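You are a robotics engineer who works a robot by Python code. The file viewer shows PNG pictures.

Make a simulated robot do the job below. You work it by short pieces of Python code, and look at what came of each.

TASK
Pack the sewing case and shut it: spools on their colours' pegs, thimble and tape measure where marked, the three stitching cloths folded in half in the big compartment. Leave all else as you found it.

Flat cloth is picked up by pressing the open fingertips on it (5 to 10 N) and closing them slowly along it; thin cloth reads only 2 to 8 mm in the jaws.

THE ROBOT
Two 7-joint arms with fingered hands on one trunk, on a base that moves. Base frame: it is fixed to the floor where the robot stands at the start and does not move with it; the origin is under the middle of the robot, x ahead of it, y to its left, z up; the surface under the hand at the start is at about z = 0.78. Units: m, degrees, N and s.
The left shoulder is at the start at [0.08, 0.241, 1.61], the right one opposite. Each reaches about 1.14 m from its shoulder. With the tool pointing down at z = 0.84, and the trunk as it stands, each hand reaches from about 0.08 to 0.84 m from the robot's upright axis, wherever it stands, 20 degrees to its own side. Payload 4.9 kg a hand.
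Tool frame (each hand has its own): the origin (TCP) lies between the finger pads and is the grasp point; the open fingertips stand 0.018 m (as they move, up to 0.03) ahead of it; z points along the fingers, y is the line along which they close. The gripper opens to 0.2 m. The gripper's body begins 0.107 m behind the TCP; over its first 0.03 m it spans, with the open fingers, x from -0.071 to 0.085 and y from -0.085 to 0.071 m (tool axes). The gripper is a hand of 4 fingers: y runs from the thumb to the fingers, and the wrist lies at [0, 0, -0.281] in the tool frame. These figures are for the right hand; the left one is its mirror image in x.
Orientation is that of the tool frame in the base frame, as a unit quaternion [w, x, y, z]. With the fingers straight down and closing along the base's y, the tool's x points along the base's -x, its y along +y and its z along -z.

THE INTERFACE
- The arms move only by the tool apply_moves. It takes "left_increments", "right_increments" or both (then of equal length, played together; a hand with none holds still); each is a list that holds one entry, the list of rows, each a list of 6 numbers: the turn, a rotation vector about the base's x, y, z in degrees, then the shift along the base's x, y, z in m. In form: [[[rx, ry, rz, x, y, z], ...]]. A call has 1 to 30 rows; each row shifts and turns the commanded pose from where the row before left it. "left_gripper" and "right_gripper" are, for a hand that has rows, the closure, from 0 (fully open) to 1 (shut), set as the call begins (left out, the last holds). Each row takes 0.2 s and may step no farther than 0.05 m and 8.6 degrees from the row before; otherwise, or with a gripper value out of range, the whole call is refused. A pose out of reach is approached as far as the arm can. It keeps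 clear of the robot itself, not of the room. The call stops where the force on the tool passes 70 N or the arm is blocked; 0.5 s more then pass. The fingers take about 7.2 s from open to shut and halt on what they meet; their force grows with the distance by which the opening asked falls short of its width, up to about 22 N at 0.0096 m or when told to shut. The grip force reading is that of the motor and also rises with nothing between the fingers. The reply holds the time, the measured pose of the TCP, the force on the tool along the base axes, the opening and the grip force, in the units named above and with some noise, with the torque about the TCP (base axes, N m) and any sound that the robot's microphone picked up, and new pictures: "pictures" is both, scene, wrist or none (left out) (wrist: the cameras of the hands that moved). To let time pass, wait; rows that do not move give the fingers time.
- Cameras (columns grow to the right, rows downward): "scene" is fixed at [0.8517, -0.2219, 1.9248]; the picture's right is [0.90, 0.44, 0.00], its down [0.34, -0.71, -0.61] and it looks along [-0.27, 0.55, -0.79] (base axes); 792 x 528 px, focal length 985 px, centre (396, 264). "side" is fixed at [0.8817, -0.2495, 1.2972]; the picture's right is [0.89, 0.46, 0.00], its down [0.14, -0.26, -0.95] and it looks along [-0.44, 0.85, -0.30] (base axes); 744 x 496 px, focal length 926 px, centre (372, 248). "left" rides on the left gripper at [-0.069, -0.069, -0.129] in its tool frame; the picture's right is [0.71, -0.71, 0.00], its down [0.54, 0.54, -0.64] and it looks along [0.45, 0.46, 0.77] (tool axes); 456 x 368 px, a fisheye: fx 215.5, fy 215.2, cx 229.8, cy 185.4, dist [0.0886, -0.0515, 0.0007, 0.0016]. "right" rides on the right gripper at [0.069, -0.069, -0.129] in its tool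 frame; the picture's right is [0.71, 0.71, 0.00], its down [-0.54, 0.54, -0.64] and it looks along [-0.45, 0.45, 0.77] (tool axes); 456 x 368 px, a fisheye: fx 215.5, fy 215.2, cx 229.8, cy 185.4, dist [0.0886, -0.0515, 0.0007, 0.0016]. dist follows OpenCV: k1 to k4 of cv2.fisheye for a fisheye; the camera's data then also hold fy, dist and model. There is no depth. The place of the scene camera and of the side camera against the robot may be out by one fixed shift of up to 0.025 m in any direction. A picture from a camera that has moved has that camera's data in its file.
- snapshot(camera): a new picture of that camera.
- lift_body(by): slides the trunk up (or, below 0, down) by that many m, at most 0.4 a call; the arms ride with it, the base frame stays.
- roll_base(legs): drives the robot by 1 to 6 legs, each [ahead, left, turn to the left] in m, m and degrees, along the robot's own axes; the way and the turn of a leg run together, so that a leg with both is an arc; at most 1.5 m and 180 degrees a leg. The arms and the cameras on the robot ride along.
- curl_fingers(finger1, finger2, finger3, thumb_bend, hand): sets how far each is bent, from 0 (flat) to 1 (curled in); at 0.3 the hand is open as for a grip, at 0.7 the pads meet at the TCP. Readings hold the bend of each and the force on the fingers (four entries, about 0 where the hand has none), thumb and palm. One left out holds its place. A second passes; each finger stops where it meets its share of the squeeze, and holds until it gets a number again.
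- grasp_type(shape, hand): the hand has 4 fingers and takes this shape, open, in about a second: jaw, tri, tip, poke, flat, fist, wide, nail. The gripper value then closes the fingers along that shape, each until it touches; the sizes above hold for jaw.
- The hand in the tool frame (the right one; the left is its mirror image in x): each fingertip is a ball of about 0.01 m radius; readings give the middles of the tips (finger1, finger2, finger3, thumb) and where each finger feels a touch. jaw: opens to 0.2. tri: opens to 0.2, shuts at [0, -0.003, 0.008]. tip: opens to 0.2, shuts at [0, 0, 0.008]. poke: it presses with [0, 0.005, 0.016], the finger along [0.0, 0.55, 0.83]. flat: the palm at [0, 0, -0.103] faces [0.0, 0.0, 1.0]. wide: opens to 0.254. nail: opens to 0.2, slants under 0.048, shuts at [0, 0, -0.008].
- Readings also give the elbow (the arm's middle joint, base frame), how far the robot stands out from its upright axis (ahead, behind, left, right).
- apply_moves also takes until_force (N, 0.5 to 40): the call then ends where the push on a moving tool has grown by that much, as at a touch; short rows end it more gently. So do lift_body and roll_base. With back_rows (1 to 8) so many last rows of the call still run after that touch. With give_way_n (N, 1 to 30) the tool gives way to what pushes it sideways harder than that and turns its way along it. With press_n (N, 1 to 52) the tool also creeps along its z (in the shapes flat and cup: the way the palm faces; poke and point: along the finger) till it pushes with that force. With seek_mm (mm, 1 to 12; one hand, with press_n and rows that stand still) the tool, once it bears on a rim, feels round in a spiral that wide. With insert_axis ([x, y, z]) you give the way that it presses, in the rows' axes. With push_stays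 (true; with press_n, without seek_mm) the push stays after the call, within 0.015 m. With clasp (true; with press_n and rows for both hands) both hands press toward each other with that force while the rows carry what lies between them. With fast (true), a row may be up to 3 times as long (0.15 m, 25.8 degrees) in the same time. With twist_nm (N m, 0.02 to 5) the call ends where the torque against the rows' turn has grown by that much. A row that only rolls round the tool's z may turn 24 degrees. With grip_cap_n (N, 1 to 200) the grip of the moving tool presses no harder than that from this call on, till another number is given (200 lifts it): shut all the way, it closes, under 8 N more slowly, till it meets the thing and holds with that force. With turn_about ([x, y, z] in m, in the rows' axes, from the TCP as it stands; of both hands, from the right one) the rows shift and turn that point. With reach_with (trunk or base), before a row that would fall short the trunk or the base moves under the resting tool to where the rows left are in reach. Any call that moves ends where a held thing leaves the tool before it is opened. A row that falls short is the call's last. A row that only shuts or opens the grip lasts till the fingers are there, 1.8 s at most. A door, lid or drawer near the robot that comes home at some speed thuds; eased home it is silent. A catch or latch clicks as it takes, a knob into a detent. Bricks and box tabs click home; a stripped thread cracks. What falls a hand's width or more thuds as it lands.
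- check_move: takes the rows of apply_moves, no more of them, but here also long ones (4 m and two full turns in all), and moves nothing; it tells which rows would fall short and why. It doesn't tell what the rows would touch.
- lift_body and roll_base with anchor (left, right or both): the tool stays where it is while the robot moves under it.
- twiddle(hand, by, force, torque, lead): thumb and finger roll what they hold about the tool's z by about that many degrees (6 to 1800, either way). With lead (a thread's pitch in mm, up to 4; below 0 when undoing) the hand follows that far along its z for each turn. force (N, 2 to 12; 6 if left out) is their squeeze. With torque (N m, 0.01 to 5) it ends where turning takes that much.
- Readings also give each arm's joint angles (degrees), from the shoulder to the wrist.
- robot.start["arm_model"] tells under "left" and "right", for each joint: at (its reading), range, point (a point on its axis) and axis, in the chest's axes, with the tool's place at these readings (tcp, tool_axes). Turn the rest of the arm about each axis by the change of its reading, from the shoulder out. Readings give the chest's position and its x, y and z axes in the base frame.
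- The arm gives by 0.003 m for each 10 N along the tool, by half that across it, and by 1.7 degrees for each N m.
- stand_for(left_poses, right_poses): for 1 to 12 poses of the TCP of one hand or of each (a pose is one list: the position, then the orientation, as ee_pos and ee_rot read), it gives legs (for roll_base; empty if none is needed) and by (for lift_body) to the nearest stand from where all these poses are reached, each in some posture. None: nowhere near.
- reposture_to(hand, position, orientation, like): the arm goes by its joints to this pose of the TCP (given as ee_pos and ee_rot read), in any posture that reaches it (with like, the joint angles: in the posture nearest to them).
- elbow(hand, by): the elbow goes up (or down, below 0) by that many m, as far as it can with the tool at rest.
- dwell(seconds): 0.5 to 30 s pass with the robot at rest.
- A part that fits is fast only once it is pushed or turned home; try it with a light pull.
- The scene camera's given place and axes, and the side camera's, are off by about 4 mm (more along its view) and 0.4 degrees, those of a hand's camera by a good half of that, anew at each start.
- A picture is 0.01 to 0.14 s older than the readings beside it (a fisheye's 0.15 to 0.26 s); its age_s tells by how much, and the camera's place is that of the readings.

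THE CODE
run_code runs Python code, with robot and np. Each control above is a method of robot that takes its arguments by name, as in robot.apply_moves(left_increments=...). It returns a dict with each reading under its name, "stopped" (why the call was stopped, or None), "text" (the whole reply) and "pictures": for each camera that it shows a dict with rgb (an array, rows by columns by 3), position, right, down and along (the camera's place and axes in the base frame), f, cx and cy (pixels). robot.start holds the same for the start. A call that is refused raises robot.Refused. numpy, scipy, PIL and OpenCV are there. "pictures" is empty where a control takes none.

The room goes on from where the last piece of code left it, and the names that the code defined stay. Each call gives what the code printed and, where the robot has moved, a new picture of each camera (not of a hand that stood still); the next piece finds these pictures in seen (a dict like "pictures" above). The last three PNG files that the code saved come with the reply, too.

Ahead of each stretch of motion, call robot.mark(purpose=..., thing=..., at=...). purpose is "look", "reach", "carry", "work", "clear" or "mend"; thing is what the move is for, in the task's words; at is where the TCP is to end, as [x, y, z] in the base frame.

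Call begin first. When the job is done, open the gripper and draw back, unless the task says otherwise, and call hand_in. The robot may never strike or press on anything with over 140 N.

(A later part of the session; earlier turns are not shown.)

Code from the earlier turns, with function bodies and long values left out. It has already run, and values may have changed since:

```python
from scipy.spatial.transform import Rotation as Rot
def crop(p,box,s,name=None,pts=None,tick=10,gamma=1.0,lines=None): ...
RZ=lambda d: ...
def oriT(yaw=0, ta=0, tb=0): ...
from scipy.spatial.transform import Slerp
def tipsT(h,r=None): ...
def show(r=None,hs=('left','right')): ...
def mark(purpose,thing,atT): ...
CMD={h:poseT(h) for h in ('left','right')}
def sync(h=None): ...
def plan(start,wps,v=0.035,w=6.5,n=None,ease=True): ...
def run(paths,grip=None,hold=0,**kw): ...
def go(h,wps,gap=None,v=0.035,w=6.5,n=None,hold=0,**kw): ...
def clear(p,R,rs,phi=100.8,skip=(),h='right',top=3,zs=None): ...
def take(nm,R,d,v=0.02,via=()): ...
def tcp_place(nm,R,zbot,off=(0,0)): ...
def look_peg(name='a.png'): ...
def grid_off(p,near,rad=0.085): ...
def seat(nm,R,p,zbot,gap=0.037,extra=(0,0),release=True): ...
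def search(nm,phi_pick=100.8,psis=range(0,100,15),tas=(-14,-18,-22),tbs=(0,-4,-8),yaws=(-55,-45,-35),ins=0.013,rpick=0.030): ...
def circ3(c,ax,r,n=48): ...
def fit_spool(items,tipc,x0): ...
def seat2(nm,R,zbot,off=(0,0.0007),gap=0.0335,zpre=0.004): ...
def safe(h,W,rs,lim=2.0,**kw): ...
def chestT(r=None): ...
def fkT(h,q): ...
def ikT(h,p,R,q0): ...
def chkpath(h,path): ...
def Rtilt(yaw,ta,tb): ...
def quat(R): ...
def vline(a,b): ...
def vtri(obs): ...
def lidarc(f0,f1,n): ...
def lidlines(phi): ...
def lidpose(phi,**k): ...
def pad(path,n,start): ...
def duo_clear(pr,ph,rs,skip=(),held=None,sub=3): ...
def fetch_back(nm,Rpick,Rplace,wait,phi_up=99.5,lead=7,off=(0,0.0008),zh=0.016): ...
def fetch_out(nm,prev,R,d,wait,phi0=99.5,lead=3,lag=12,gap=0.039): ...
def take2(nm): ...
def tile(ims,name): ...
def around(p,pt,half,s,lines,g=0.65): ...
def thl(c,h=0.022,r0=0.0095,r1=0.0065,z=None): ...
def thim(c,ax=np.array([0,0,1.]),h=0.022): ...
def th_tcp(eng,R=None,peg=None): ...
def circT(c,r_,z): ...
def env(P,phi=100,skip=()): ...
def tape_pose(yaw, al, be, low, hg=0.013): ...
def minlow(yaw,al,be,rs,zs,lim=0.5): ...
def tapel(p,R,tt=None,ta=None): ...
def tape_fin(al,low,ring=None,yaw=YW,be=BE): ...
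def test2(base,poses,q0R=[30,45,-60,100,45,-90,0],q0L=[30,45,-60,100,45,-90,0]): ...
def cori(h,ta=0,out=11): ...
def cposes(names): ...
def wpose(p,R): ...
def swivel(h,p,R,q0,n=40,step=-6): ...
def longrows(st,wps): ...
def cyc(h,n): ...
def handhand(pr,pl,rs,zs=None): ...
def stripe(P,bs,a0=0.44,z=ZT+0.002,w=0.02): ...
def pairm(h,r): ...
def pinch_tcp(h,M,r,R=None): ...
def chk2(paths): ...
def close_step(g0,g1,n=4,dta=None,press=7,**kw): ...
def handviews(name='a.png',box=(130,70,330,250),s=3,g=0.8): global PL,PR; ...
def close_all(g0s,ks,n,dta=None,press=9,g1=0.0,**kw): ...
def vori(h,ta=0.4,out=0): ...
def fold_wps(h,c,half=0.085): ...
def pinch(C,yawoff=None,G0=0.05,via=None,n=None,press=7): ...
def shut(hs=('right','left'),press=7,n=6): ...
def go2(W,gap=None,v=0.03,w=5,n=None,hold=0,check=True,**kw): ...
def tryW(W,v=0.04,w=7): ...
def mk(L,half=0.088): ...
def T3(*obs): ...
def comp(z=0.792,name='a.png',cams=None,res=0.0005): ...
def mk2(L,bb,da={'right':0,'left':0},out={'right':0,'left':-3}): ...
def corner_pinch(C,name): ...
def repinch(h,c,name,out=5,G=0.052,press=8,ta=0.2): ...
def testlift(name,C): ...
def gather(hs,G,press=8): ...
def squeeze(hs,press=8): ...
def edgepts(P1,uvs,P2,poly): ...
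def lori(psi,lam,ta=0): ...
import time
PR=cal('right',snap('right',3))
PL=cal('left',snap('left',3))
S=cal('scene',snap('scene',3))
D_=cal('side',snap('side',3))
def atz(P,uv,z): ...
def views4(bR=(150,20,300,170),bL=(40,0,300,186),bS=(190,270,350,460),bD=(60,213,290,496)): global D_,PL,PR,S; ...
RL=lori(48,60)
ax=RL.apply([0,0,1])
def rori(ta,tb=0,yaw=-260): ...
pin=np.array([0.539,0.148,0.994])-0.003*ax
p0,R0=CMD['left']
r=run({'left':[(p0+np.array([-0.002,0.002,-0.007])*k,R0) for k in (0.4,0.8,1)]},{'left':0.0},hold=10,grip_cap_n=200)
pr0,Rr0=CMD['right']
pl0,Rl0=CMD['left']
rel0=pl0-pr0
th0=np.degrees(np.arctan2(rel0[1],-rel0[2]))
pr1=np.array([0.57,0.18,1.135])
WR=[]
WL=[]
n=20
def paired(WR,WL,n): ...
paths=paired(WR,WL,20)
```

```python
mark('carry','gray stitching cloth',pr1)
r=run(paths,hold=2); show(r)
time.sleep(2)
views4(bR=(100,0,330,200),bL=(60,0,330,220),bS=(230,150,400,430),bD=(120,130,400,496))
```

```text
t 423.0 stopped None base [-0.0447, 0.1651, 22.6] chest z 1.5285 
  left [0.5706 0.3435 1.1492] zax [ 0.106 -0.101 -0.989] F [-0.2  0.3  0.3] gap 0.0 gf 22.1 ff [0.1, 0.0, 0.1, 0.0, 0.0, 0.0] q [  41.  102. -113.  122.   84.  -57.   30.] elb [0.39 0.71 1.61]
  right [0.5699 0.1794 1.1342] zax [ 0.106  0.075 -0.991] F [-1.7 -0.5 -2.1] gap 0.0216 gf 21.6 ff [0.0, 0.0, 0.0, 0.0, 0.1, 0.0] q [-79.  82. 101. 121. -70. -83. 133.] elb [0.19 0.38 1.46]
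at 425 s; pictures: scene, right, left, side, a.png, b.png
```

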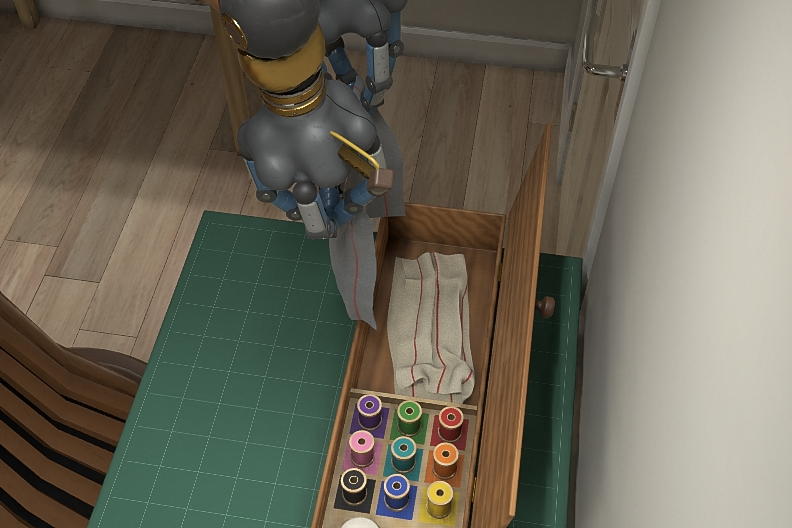

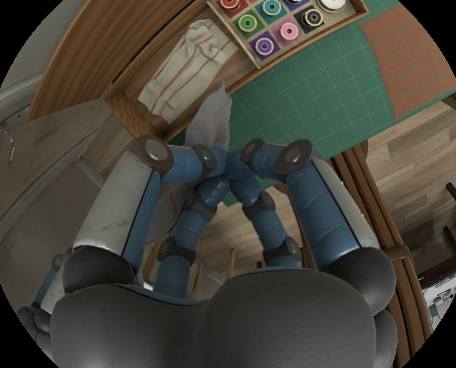

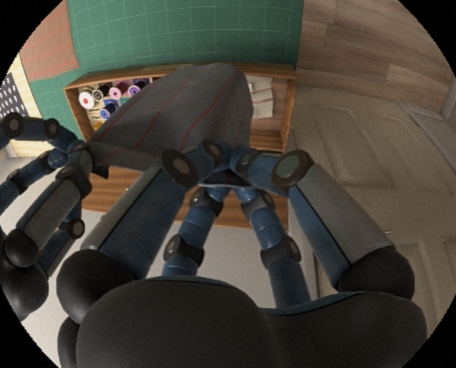

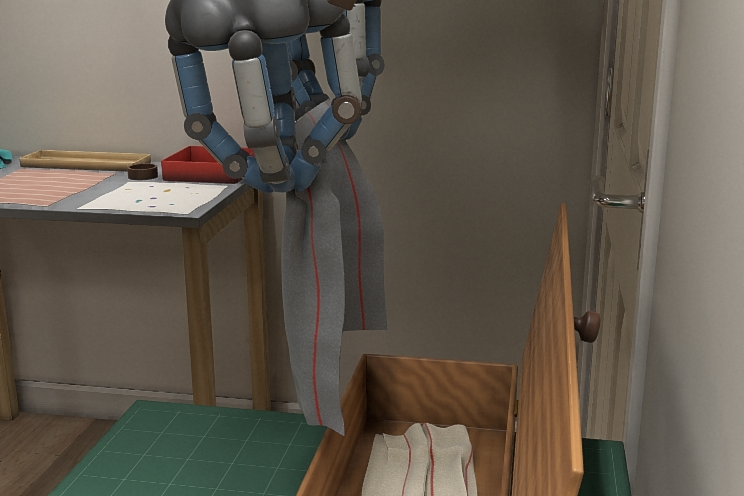

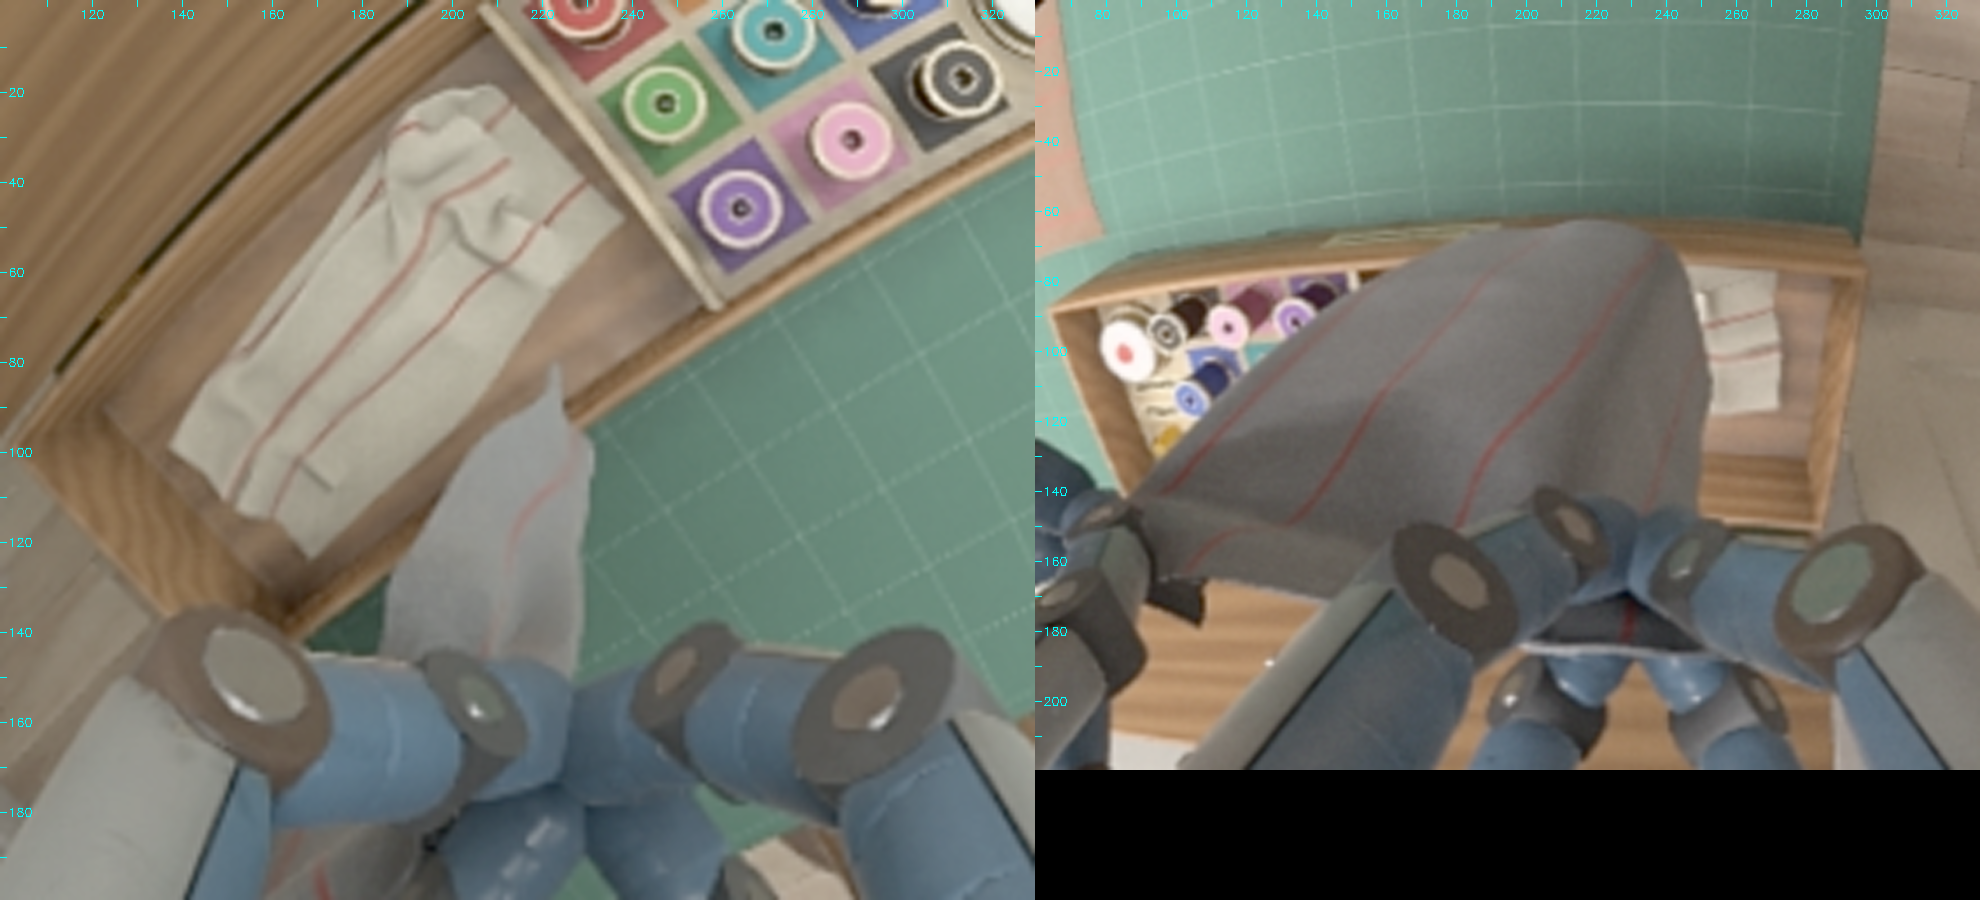

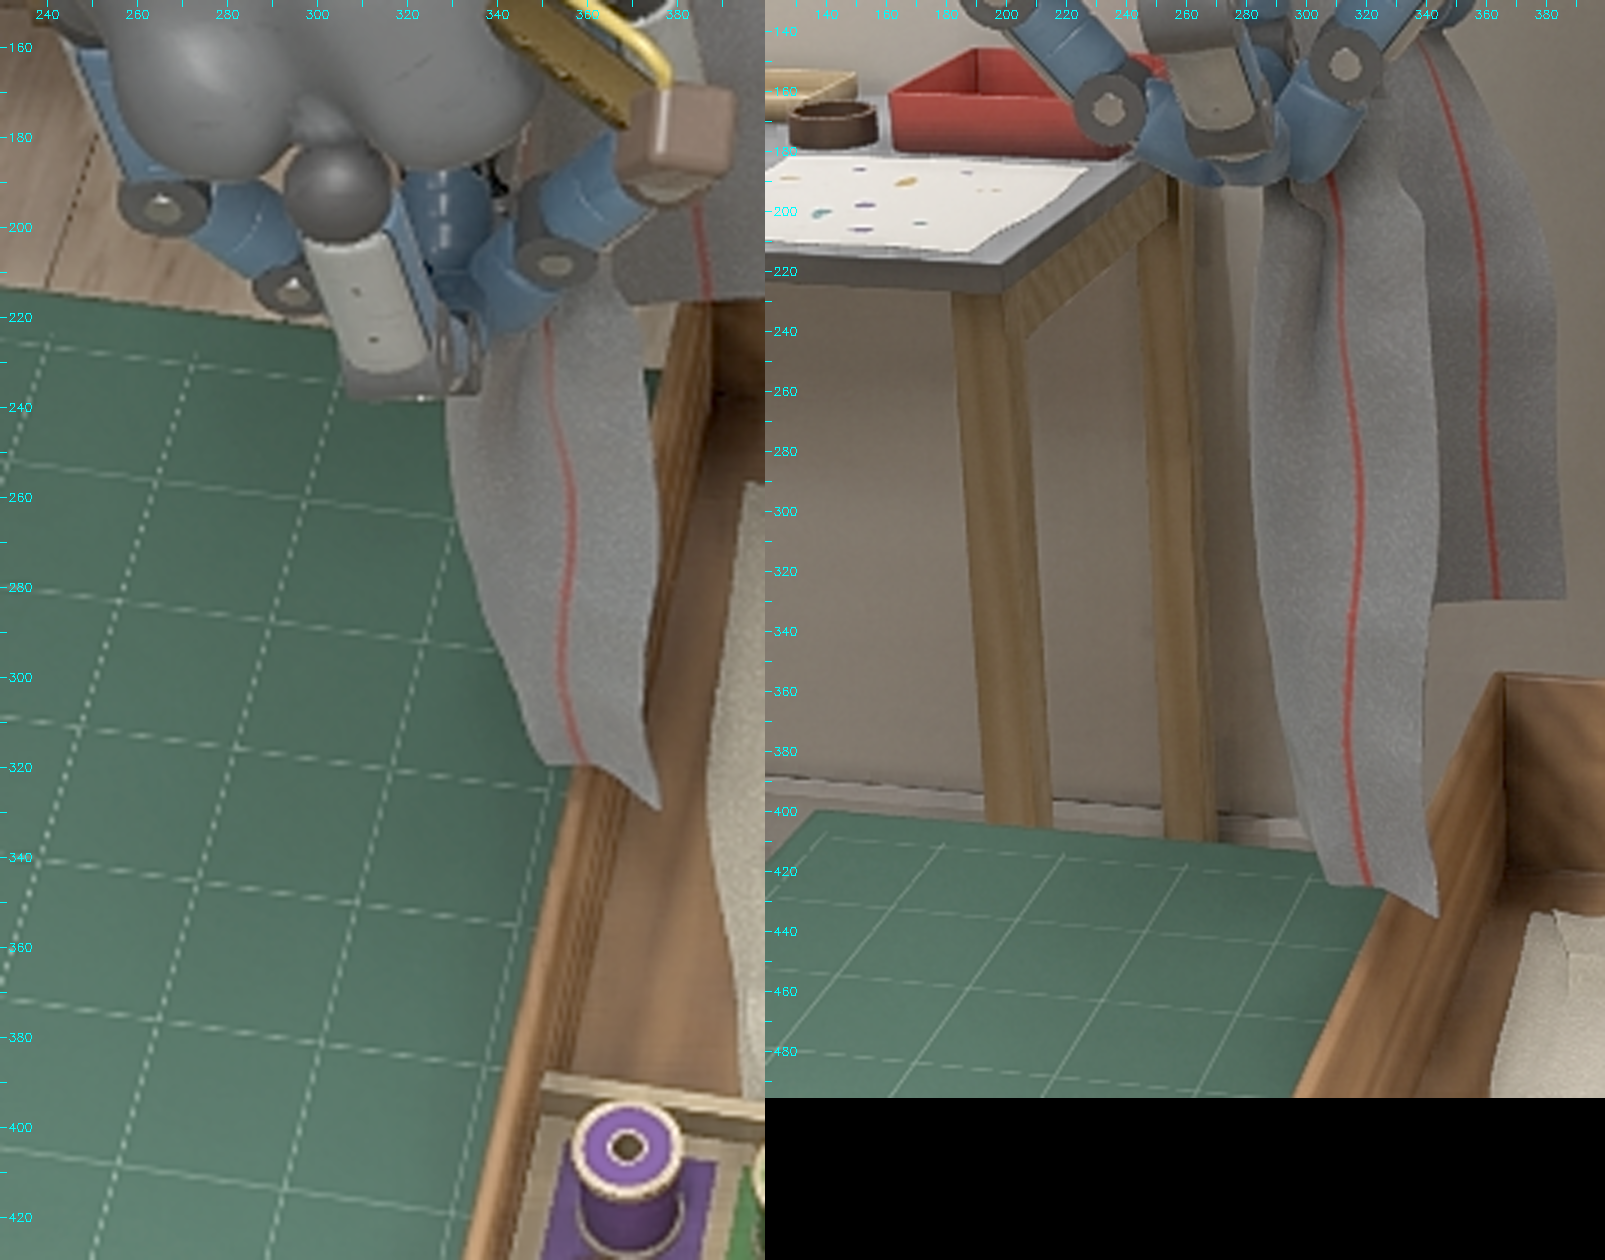

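```python
print('lower right'); T3((S,(376,329.5)),(D_,(343.5,435.5)),(PR,(222.5,81)))
print('stripe1 end'); T3((S,(359.5,319.5)),(D_,(321,424.5)))
crop(S,(350,90,420,230),7,'a.png',gamma=0.7)
print('lower left'); T3((S,(404.5,215)),(D_,(386,329)))
print('stripe4 end'); T3((S,(386.5,216.5)),(D_,(363.5,329)))
for uv in [(175,72),(190,66),(205,63),(220,62.5),(235,66),(243,73),(247,85)]:
    print(uv,np.round(atz(PL,uv,0.925),3))
```

```text
lower right
[0.614  0.1973 0.897 ] [[-0.2 -1.3]
 [-0.4  0.9]
 [ 0.2 -0.7]]
stripe1 end
[0.5928 0.2024 0.9039] [[ 0.3 -0. ]
 [-0.4  0. ]]
lower left
[0.6249 0.3555 0.934 ] [[-0.1  0. ]
 [ 0.1 -0. ]]
stripe4 end
[0.6026 0.348  0.9355] [[ 0.3 -0. ]
 [-0.4  0. ]]
(175, 72) [0.563 0.229 0.925]
(190, 66) [0.554 0.255 0.925]
(205, 63) [0.549 0.28  0.925]
(220, 62.5) [0.549 0.303 0.925]
(235, 66) [0.554 0.327 0.925]
(243, 73) [0.565 0.339 0.925]
(247, 85) [0.585 0.346 0.925]
at 425 s; pictures: a.png
```

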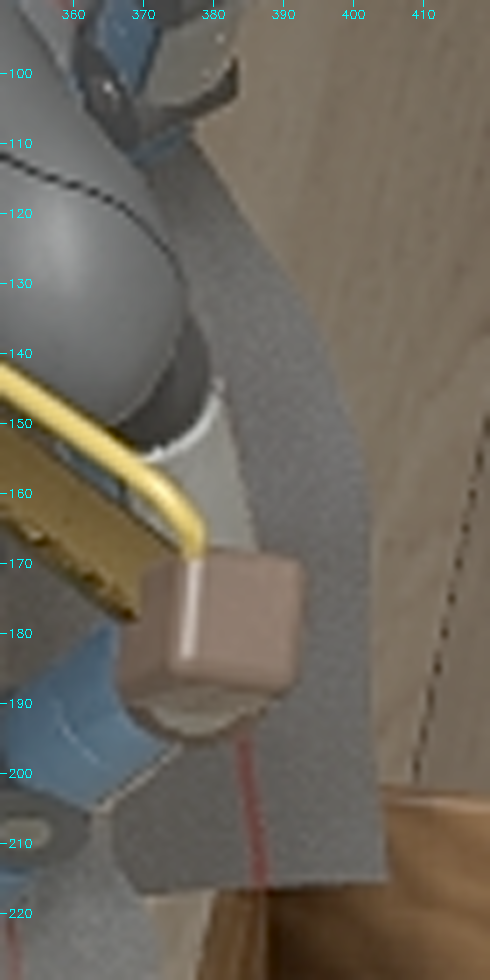

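```python
sync()
def hl(ta,out,yaw=0): return oriT(-135+yaw,ta,out)
WR=[(np.array([0.64,0.2,1.132]),oriT(-266,-17,-4)),(np.array([0.685,0.205,1.085]),oriT(-268,-27,-4))]
WL=[(np.array([0.64,0.363,1.122]),hl(-17,10,8)),(np.array([0.685,0.368,1.068]),hl(-27,12,12))]
paths=paired(WR,WL,13)
print(np.round([np.linalg.norm(a[0]-b[0]) for a,b in zip(paths['right'],paths['left'])],3))
ck=chk2(paths); print(handhand(paths['right'],paths['left'],[0.012]*4),ck,clear(*WR[-1],0.012),clear(*WL[-1],0.012,h='left'))
if ck.startswith('every'):
    mark('carry','gray stitching cloth',WR[-1][0])
    r=run(paths,hold=2); show(r)
    time.sleep(2.5)
    views4(bR=(100,0,330,200),bL=(60,0,330,220),bS=(340,170,520,430),bD=(330,170,580,496))
```

```text
[0.165 0.164 0.164 0.163 0.163 0.163 0.163 0.164 0.164 0.164 0.164 0.164 0.164]
51.0 every row is in reach [(86.6, 'lid', 3, 0.008), (97.8, 'knob', 3, 0.008), (169.5, 'wall', 3, -0.046)] [(84.9, 'lid', 1, 0.008), (178.2, 'wall', 1, -0.046), (185.5, 'lwall', 3, 0.008)]
t 427.7 stopped None base [-0.0447, 0.1651, 22.6] chest z 1.5286 
  left [0.684  0.3684 1.0677] zax [ 0.446 -0.205 -0.871] F [-0.9  0.5  1.4] gap 0.0 gf 21.7 ff [0.0, 0.1, 0.0, 0.0, 0.1, 0.0] q [  46.   88. -117.  114.   49.  -46.   48.] elb [0.36 0.75 1.49]
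  right [0.6848 0.2053 1.0855] zax [ 0.453  0.064 -0.889] F [ 0.6  0.  -0.8] gap 0.0216 gf 22.8 ff [0.0, 0.1, 0.0, 0.0, 0.1, 0.0] q [-79.  73. 104. 113. -50. -64. 142.] elb [0.18 0.36 1.39]
at 430 s; pictures: scene, right, left, side, a.png, b.png
```

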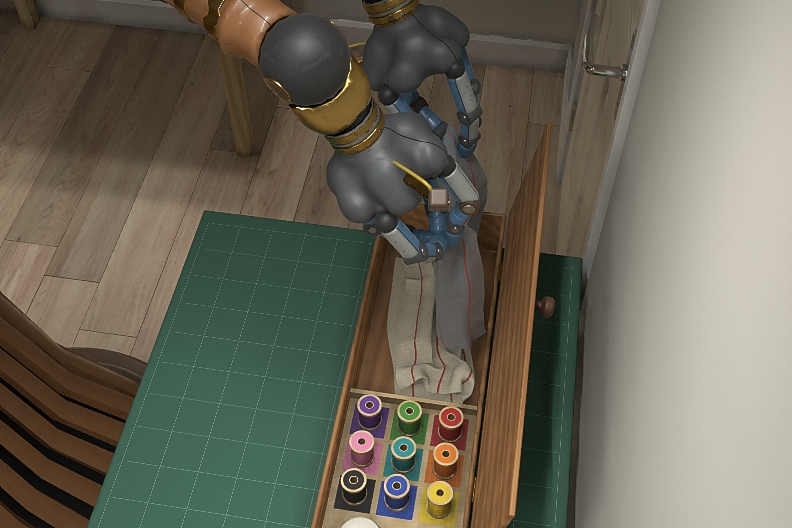

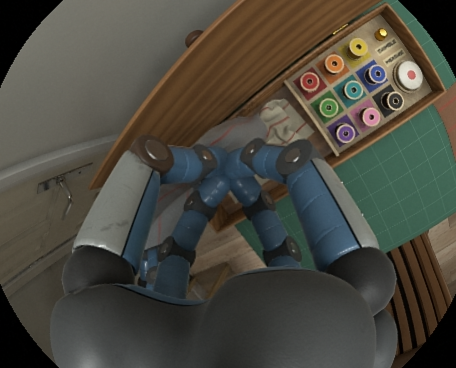

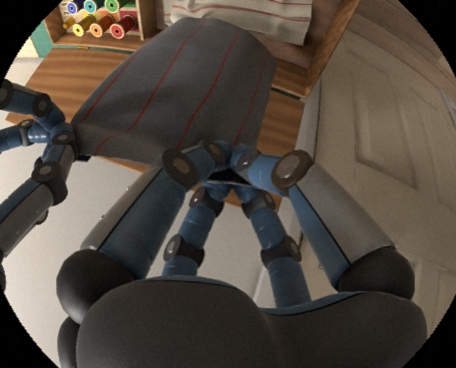

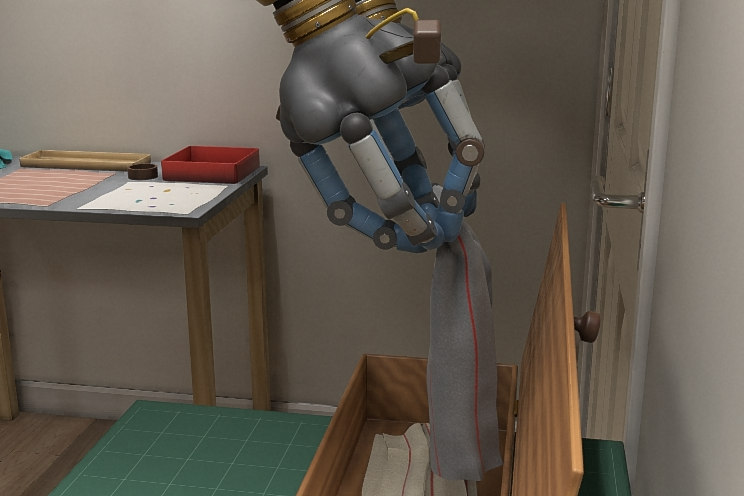

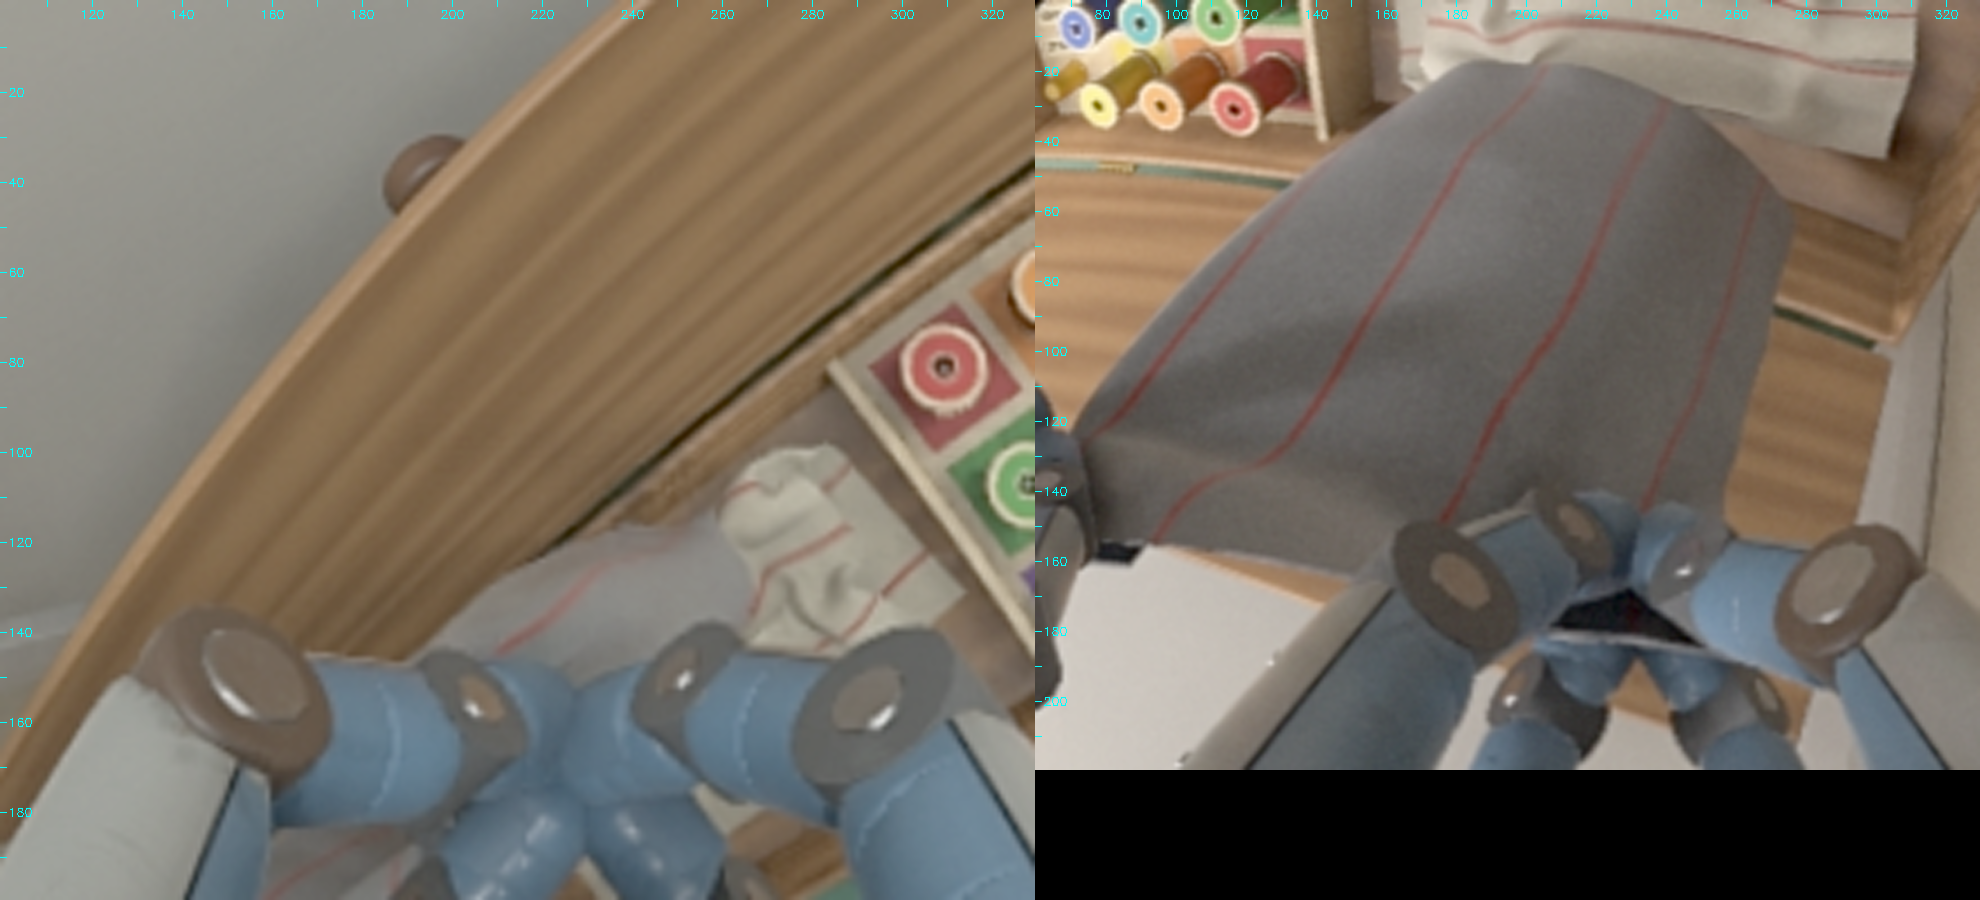

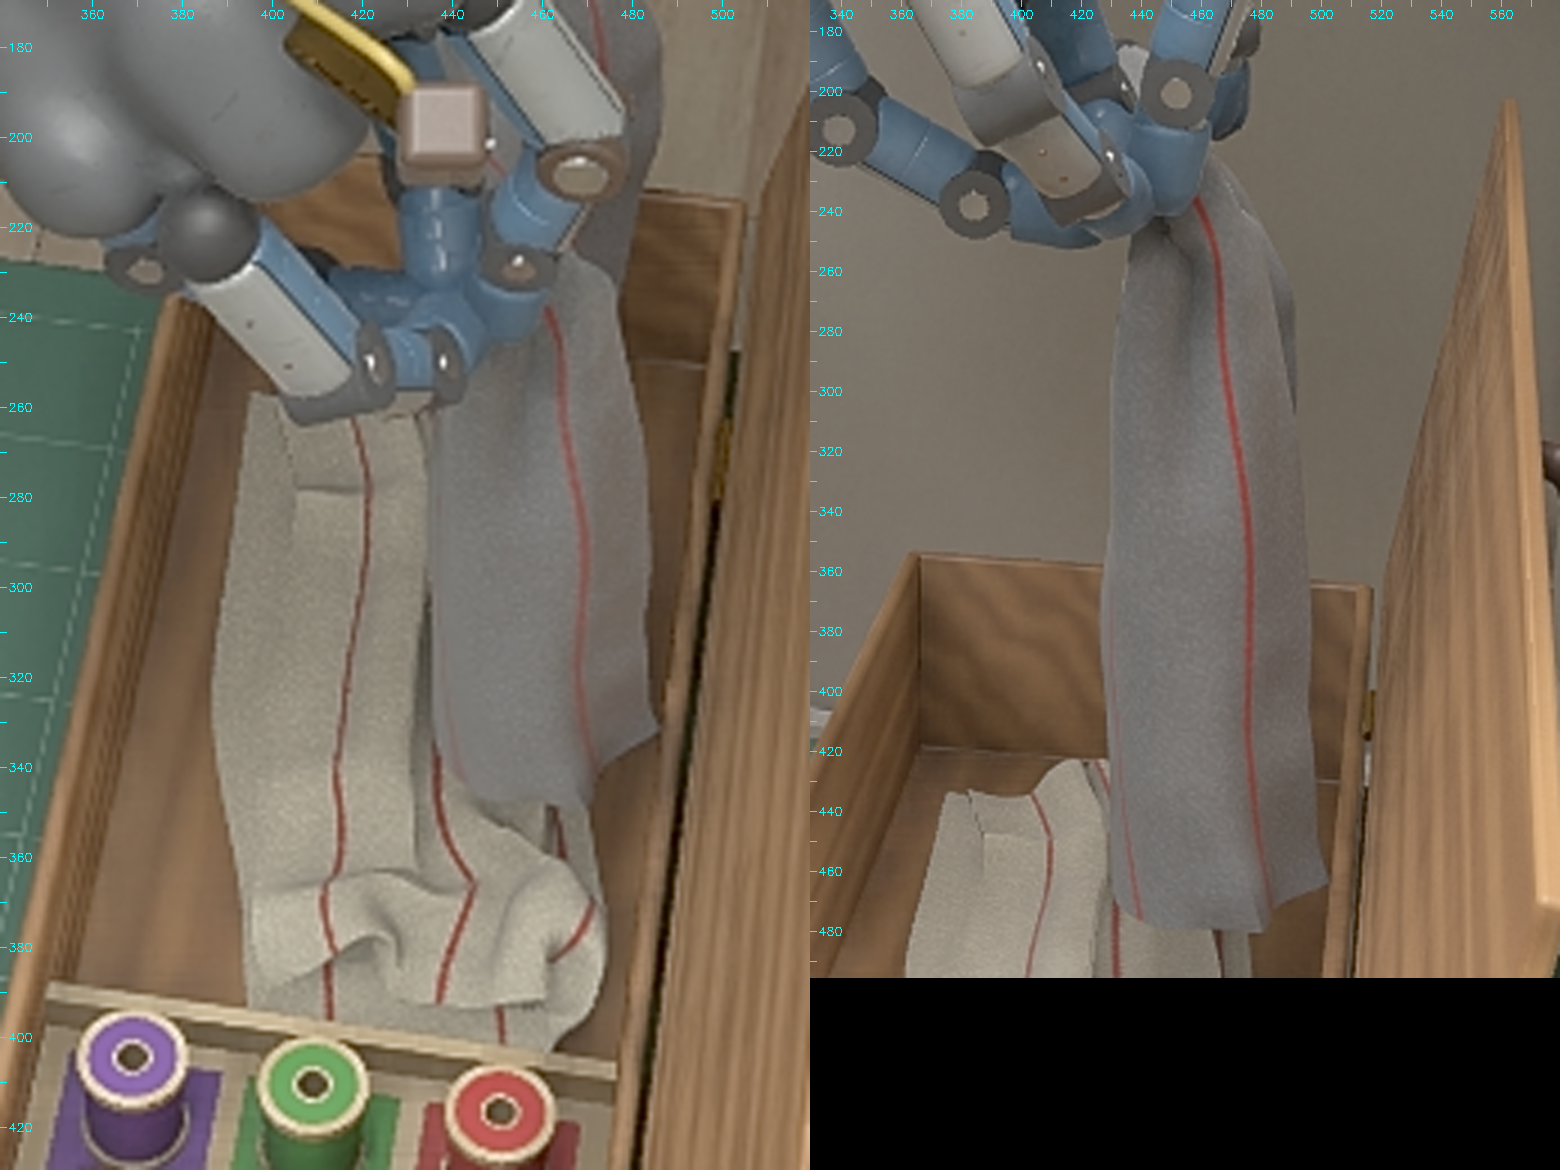

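```python
print('lower right'); T3((S,(485.5,331.5)),(D_,(501.5,464)))
print('s1'); T3((S,(472,340.5)),(D_,(483,472)))
print('bump'); T3((S,(468,348)),(D_,(479,479.5)))
print('s2'); T3((S,(443,343.5)),(D_,(439.5,476)),(PL,(206,18)))
for uv in [(206,18),(240,28),(268,50),(277,59)]:
    print(uv,np.round(atz(PL,uv,0.85),3))
```

```text
lower right
[0.7501 0.2401 0.8591] [[-0.1 -0. ]
 [ 0.1  0. ]]
s1
[0.7345 0.2234 0.8592] [[ 0.  0.]
 [-0. -0.]]
bump
[0.7313 0.2118 0.8583] [[ 0.5  0. ]
 [-0.7 -0. ]]
s2
[0.6947 0.2486 0.8249] [[-0.  -8.7]
 [ 1.2 10.3]
 [-3.4 -0.3]]
(206, 18) [0.682 0.263 0.85 ]
(240, 28) [0.685 0.313 0.85 ]
(268, 50) [0.707 0.359 0.85 ]
(277, 59) [0.716 0.375 0.85 ]
at 430 s; pictures: none, as the robot has not moved
```

```python
sync()
WR=[(np.array([0.692,0.203,1.066]),oriT(-282,-5,0))]
WL=[(np.array([0.702,0.367,1.053]),hl(-27,13,14))]
paths=paired(WR,WL,8)
print(np.round([np.linalg.norm(a[0]-b[0]) for a,b in zip(paths['right'],paths['left'])],3))
ck=chk2(paths); print(handhand(paths['right'],paths['left'],[0.012]*4),ck,clear(*WR[-1],0.012),clear(*WL[-1],0.012,h='left'))
if ck.startswith('every'):
    mark('carry','gray stitching cloth',WR[-1][0])
    r=run(paths,hold=2); show(r)
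    time.sleep(2.5)
    views4(bR=(100,0,330,200),bL=(60,0,330,220),bS=(340,170,520,430),bD=(330,170,580,496))
```

```text
[0.164 0.164 0.164 0.164 0.164 0.165 0.165 0.165]
58.4 every row is in reach [(64.2, 'lid', 3, -0.011), (74.9, 'knob', 3, -0.011), (135.8, 'wall', 6, -0.129)] [(64.5, 'lid', 1, -0.011), (160.3, 'wall', 1, -0.046), (170.8, 'back', 3, 0.008)]
t 432.5 stopped None base [-0.0447, 0.1651, 22.6] chest z 1.5305 
  left [0.7026 0.3666 1.0529] zax [ 0.454 -0.218 -0.864] F [-2.  -1.3 -0.5] gap 0.0 gf 21.9 ff [0.0, 0.1, 0.0, 0.1, 0.0, 0.0] q [  45.   85. -117.  110.   49.  -45.   47.] elb [0.36 0.74 1.47]
  right [0.6918 0.2034 1.0653] zax [ 0.089  0.002 -0.996] F [ 0.2 -0.9 -0.5] gap 0.0216 gf 22.5 ff [0.1, 0.0, 0.0, 0.0, 0.1, 0.0] q [-66.  80. 103.  95. -75. -74. 165.] elb [0.28 0.34 1.44]
at 433 s; pictures: scene, right, left, side, a.png, b.png
```

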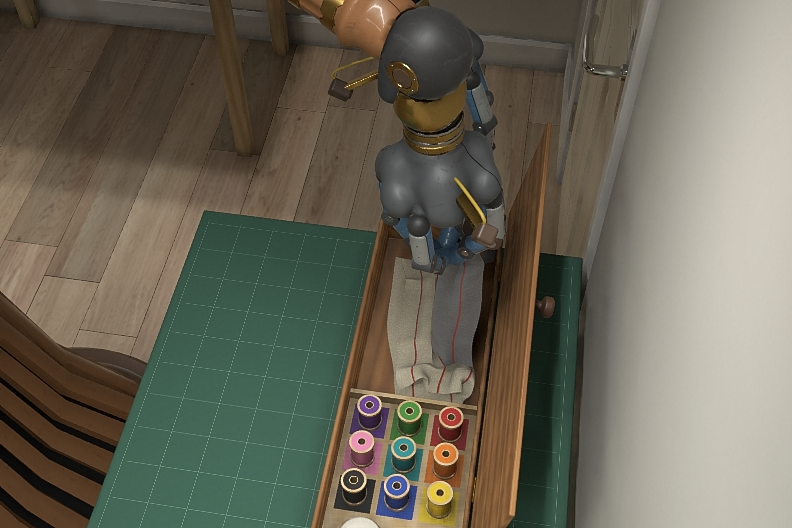

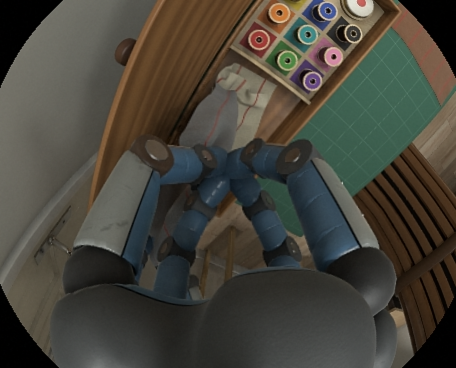

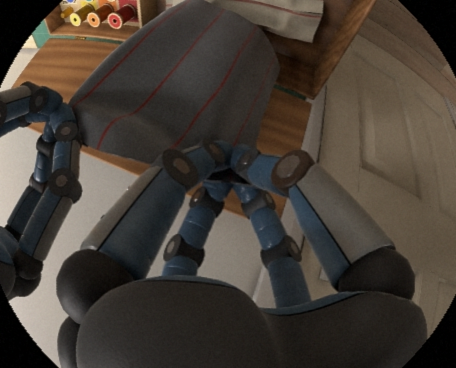

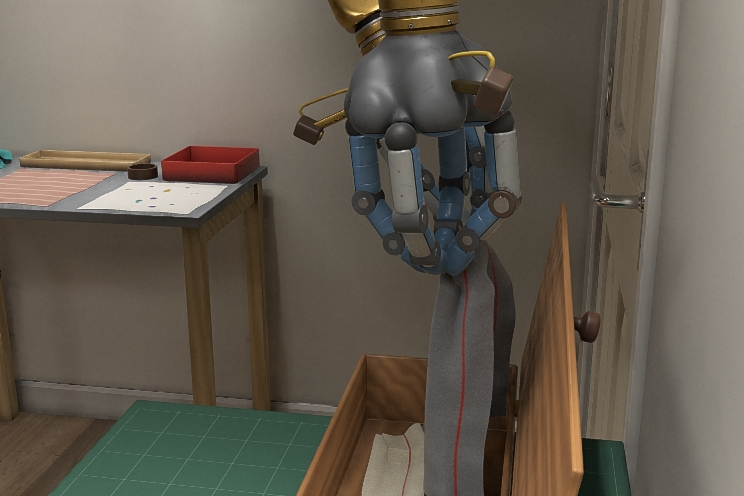

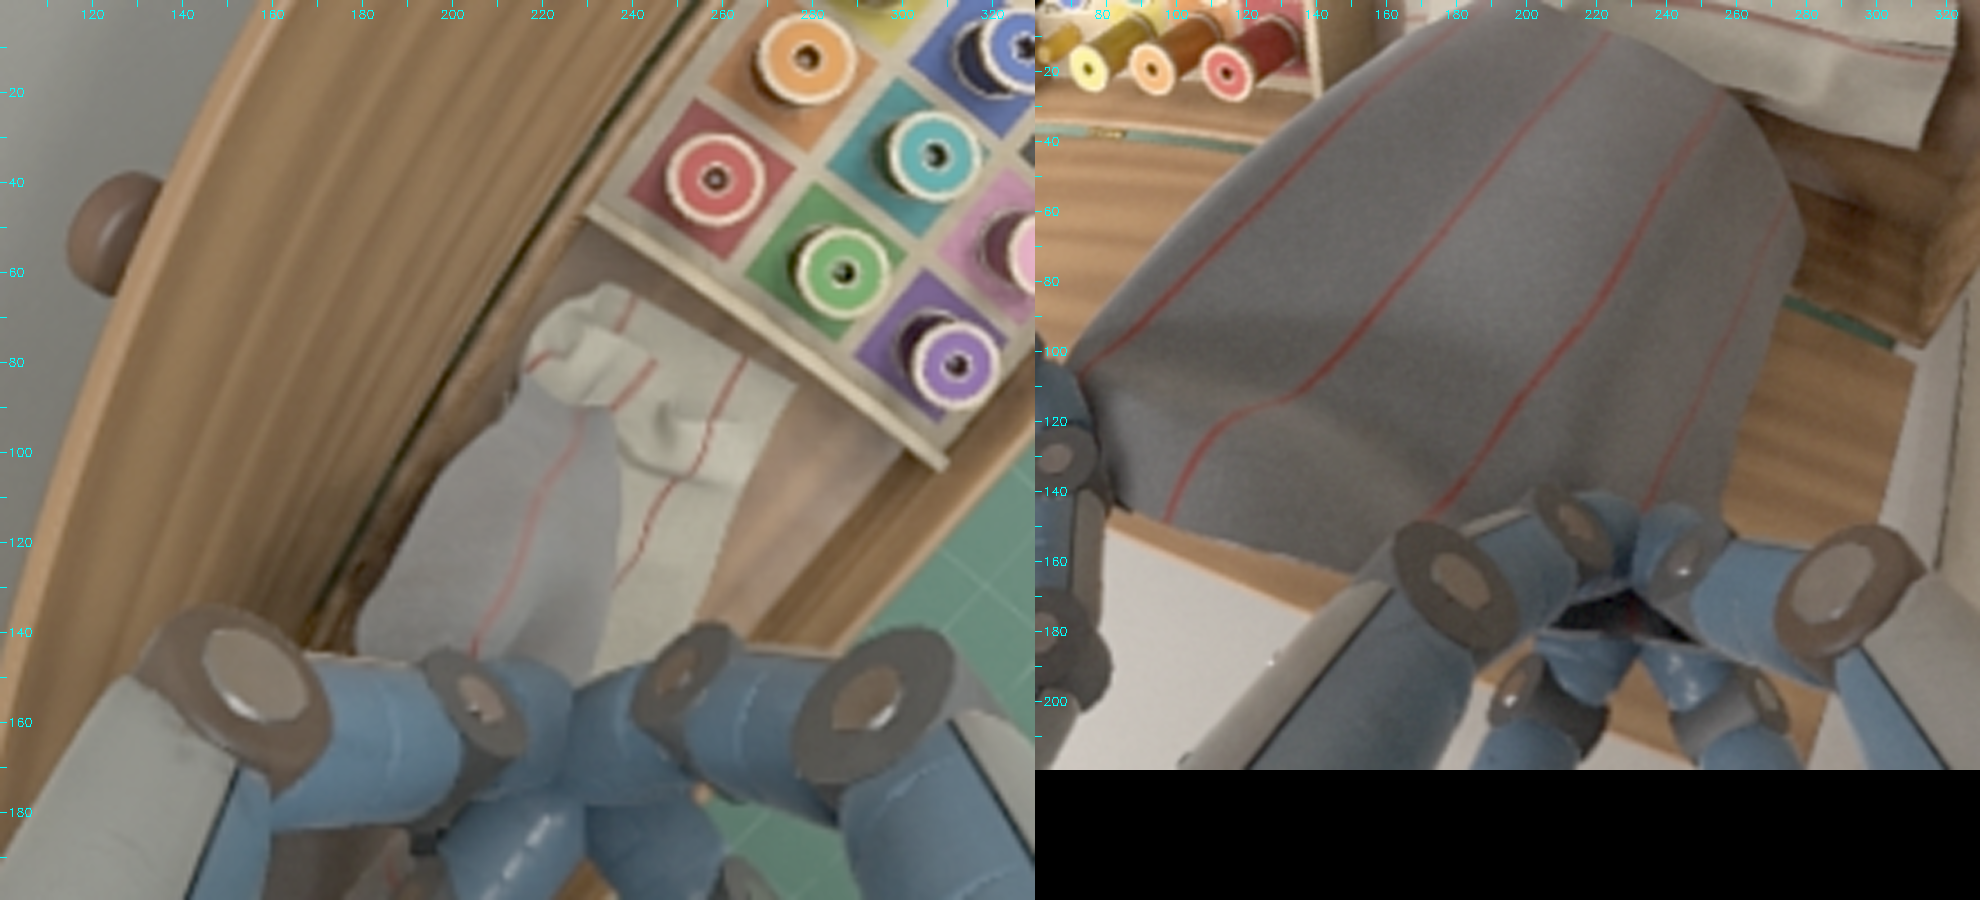

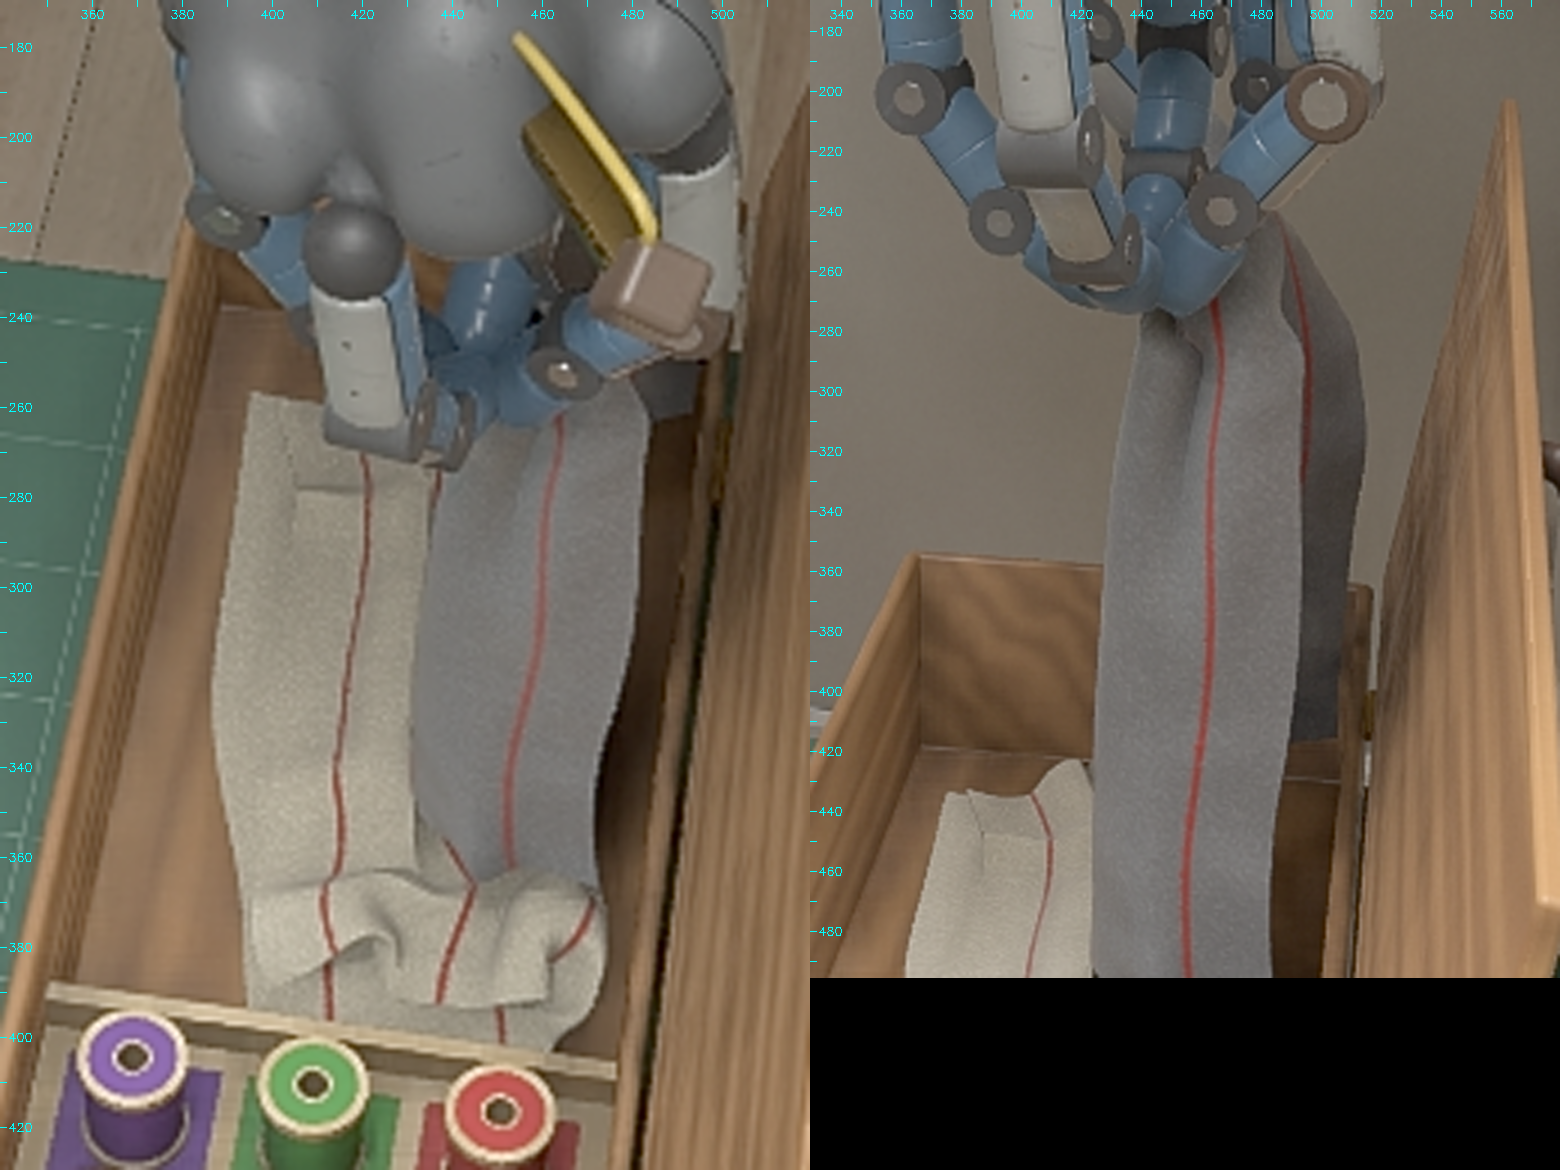

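```python
print('lower right'); T3((S,(472.5,366)),(PR,(215,83)))
print('s1'); T3((S,(453,362)),(PR,(228.5,91)))
print('lower left'); T3((S,(494,261)),(D_,(505,415)))
for uv in [(186,2),(219,8),(257,26),(274,53),(279,68)]:
    print(uv,np.round(atz(PL,uv,0.825),3),np.round(atz(PL,uv,0.84),3))
print('cream pleat top'); T3((S,(445,366.5)),(PR,(236,90)))
for z in (0.80,0.82,0.83): print(np.round(atz(S,(453,362),z),3),np.round(atz(S,(472.5,366),z),3),np.round(atz(S,(432,350),z),3))
```

```text
lower right
[0.7395 0.2097 0.8201] [[0.3 0. ]
 [0.2 0.1]]
s1
[0.7132 0.207  0.8275] [[-0.2 -0. ]
 [-0.1 -0.1]]
lower left
[0.7483 0.372  0.8396] [[-0.5 -0. ]
 [ 0.7  0. ]]
(186, 2) [0.69  0.217 0.825] [0.684 0.224 0.84 ]
(219, 8) [0.689 0.268 0.825] [0.683 0.273 0.84 ]
(257, 26) [0.7   0.326 0.825] [0.693 0.328 0.84 ]
(274, 53) [0.733 0.361 0.825] [0.725 0.361 0.84 ]
(279, 68) [0.755 0.376 0.825] [0.745 0.375 0.84 ]
cream pleat top
[0.7037 0.1981 0.8282] [[-0.2 -0.1]
 [-0.1 -0.1]]
[0.712 0.224 0.8  ] [0.739 0.222 0.8  ] [0.682 0.238 0.8  ]
[0.713 0.212 0.82 ] [0.739 0.21  0.82 ] [0.683 0.226 0.82 ]
[0.713 0.205 0.83 ] [0.739 0.204 0.83 ] [0.684 0.219 0.83 ]
at 433 s; pictures: none, as the robot has not moved
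```

```python
sync()
WR=[(np.array([0.706,0.216,1.056]),oriT(-280,-6,0)),(np.array([0.703,0.217,1.031]),oriT(-277,-7,0)),(np.array([0.665,0.217,1.014]),oriT(-272,-10,0)),(np.array([0.627,0.217,0.982]),oriT(-267,-12,-1)),(np.array([0.603,0.217,0.95]),oriT(-265,-10,-1))]
WL=[(np.array([0.712,0.381,1.043]),hl(-26,12,14)),(np.array([0.708,0.383,1.016]),hl(-25,11,13)),(np.array([0.667,0.384,1.000]),hl(-21,9,9)),(np.array([0.627,0.384,0.969]),hl(-16,7,4)),(np.array([0.603,0.384,0.939]),hl(-10,5,0))]
paths=paired(WR,WL,18)
print(np.round([np.linalg.norm(a[0]-b[0]) for a,b in zip(paths['right'],paths['left'])],3))
ck=chk2(paths); print(handhand(paths['right'],paths['left'],[0.012]*4),ck)
for a_,b_ in zip(WR,WL): print(clear(*a_,0.012,top=1),clear(*b_,0.012,h='left',top=1))
if ck.startswith('every'):
    mark('work','gray stitching cloth (lay and fold)',WR[-1][0])
    r=run(paths,hold=1); show(r)
    time.sleep(1.5)
    views4(bR=(100,0,330,200),bL=(60,0,330,220),bS=(340,200,520,430),bD=(300,270,550,496))
```

```text
[0.164 0.165 0.166 0.166 0.167 0.167 0.167 0.168 0.168 0.168 0.168 0.168 0.168 0.167 0.167 0.167 0.167 0.167]
42.6 every row is in reach
[(48.0, 'lid', 3, -0.011)] [(51.7, 'lid', 1, -0.011)]
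[(38.7, 'lid', 3, -0.046)] [(50.6, 'lid', 1, -0.011)]
[(71.3, 'lid', 3, -0.046)] [(87.5, 'lid', 1, -0.011)]
[(96.8, 'front', 1, 0.008)] [(84.6, 'front', 3, 0.008)]
[(61.9, 'front', 1, 0.008)] [(51.1, 'front', 3, 0.008)]
t 435.8 stopped stopped in row 12 (right hand): the held thing left the tool; the commanded pose is now the measured one base [-0.0447, 0.1651, 22.6] chest z 1.5305 
  left [0.6447 0.3845 0.9853] zax [ 0.316 -0.131 -0.94 ] F [-0.5  0.3 -0.8] gap 0.0 gf 22.6 ff [0.0, 0.0, 0.0, 0.1, 0.0, 0.0] q [  42.   86. -125.  109.   53.  -46.   41.] elb [0.38 0.72 1.47]
  right [0.644  0.2164 0.9995] zax [ 0.19   0.006 -0.982] F [-0.8 -2.  -2. ] gap 0.0128 gf 0.2 ff [0.1, 0.0, 0.0, 0.1, 0.1, 0.0] q [-75.  73. 108. 102. -64. -67. 151.] elb [0.21 0.35 1.39]
at 437 s; pictures: scene, right, left, side, a.png, b.png
```

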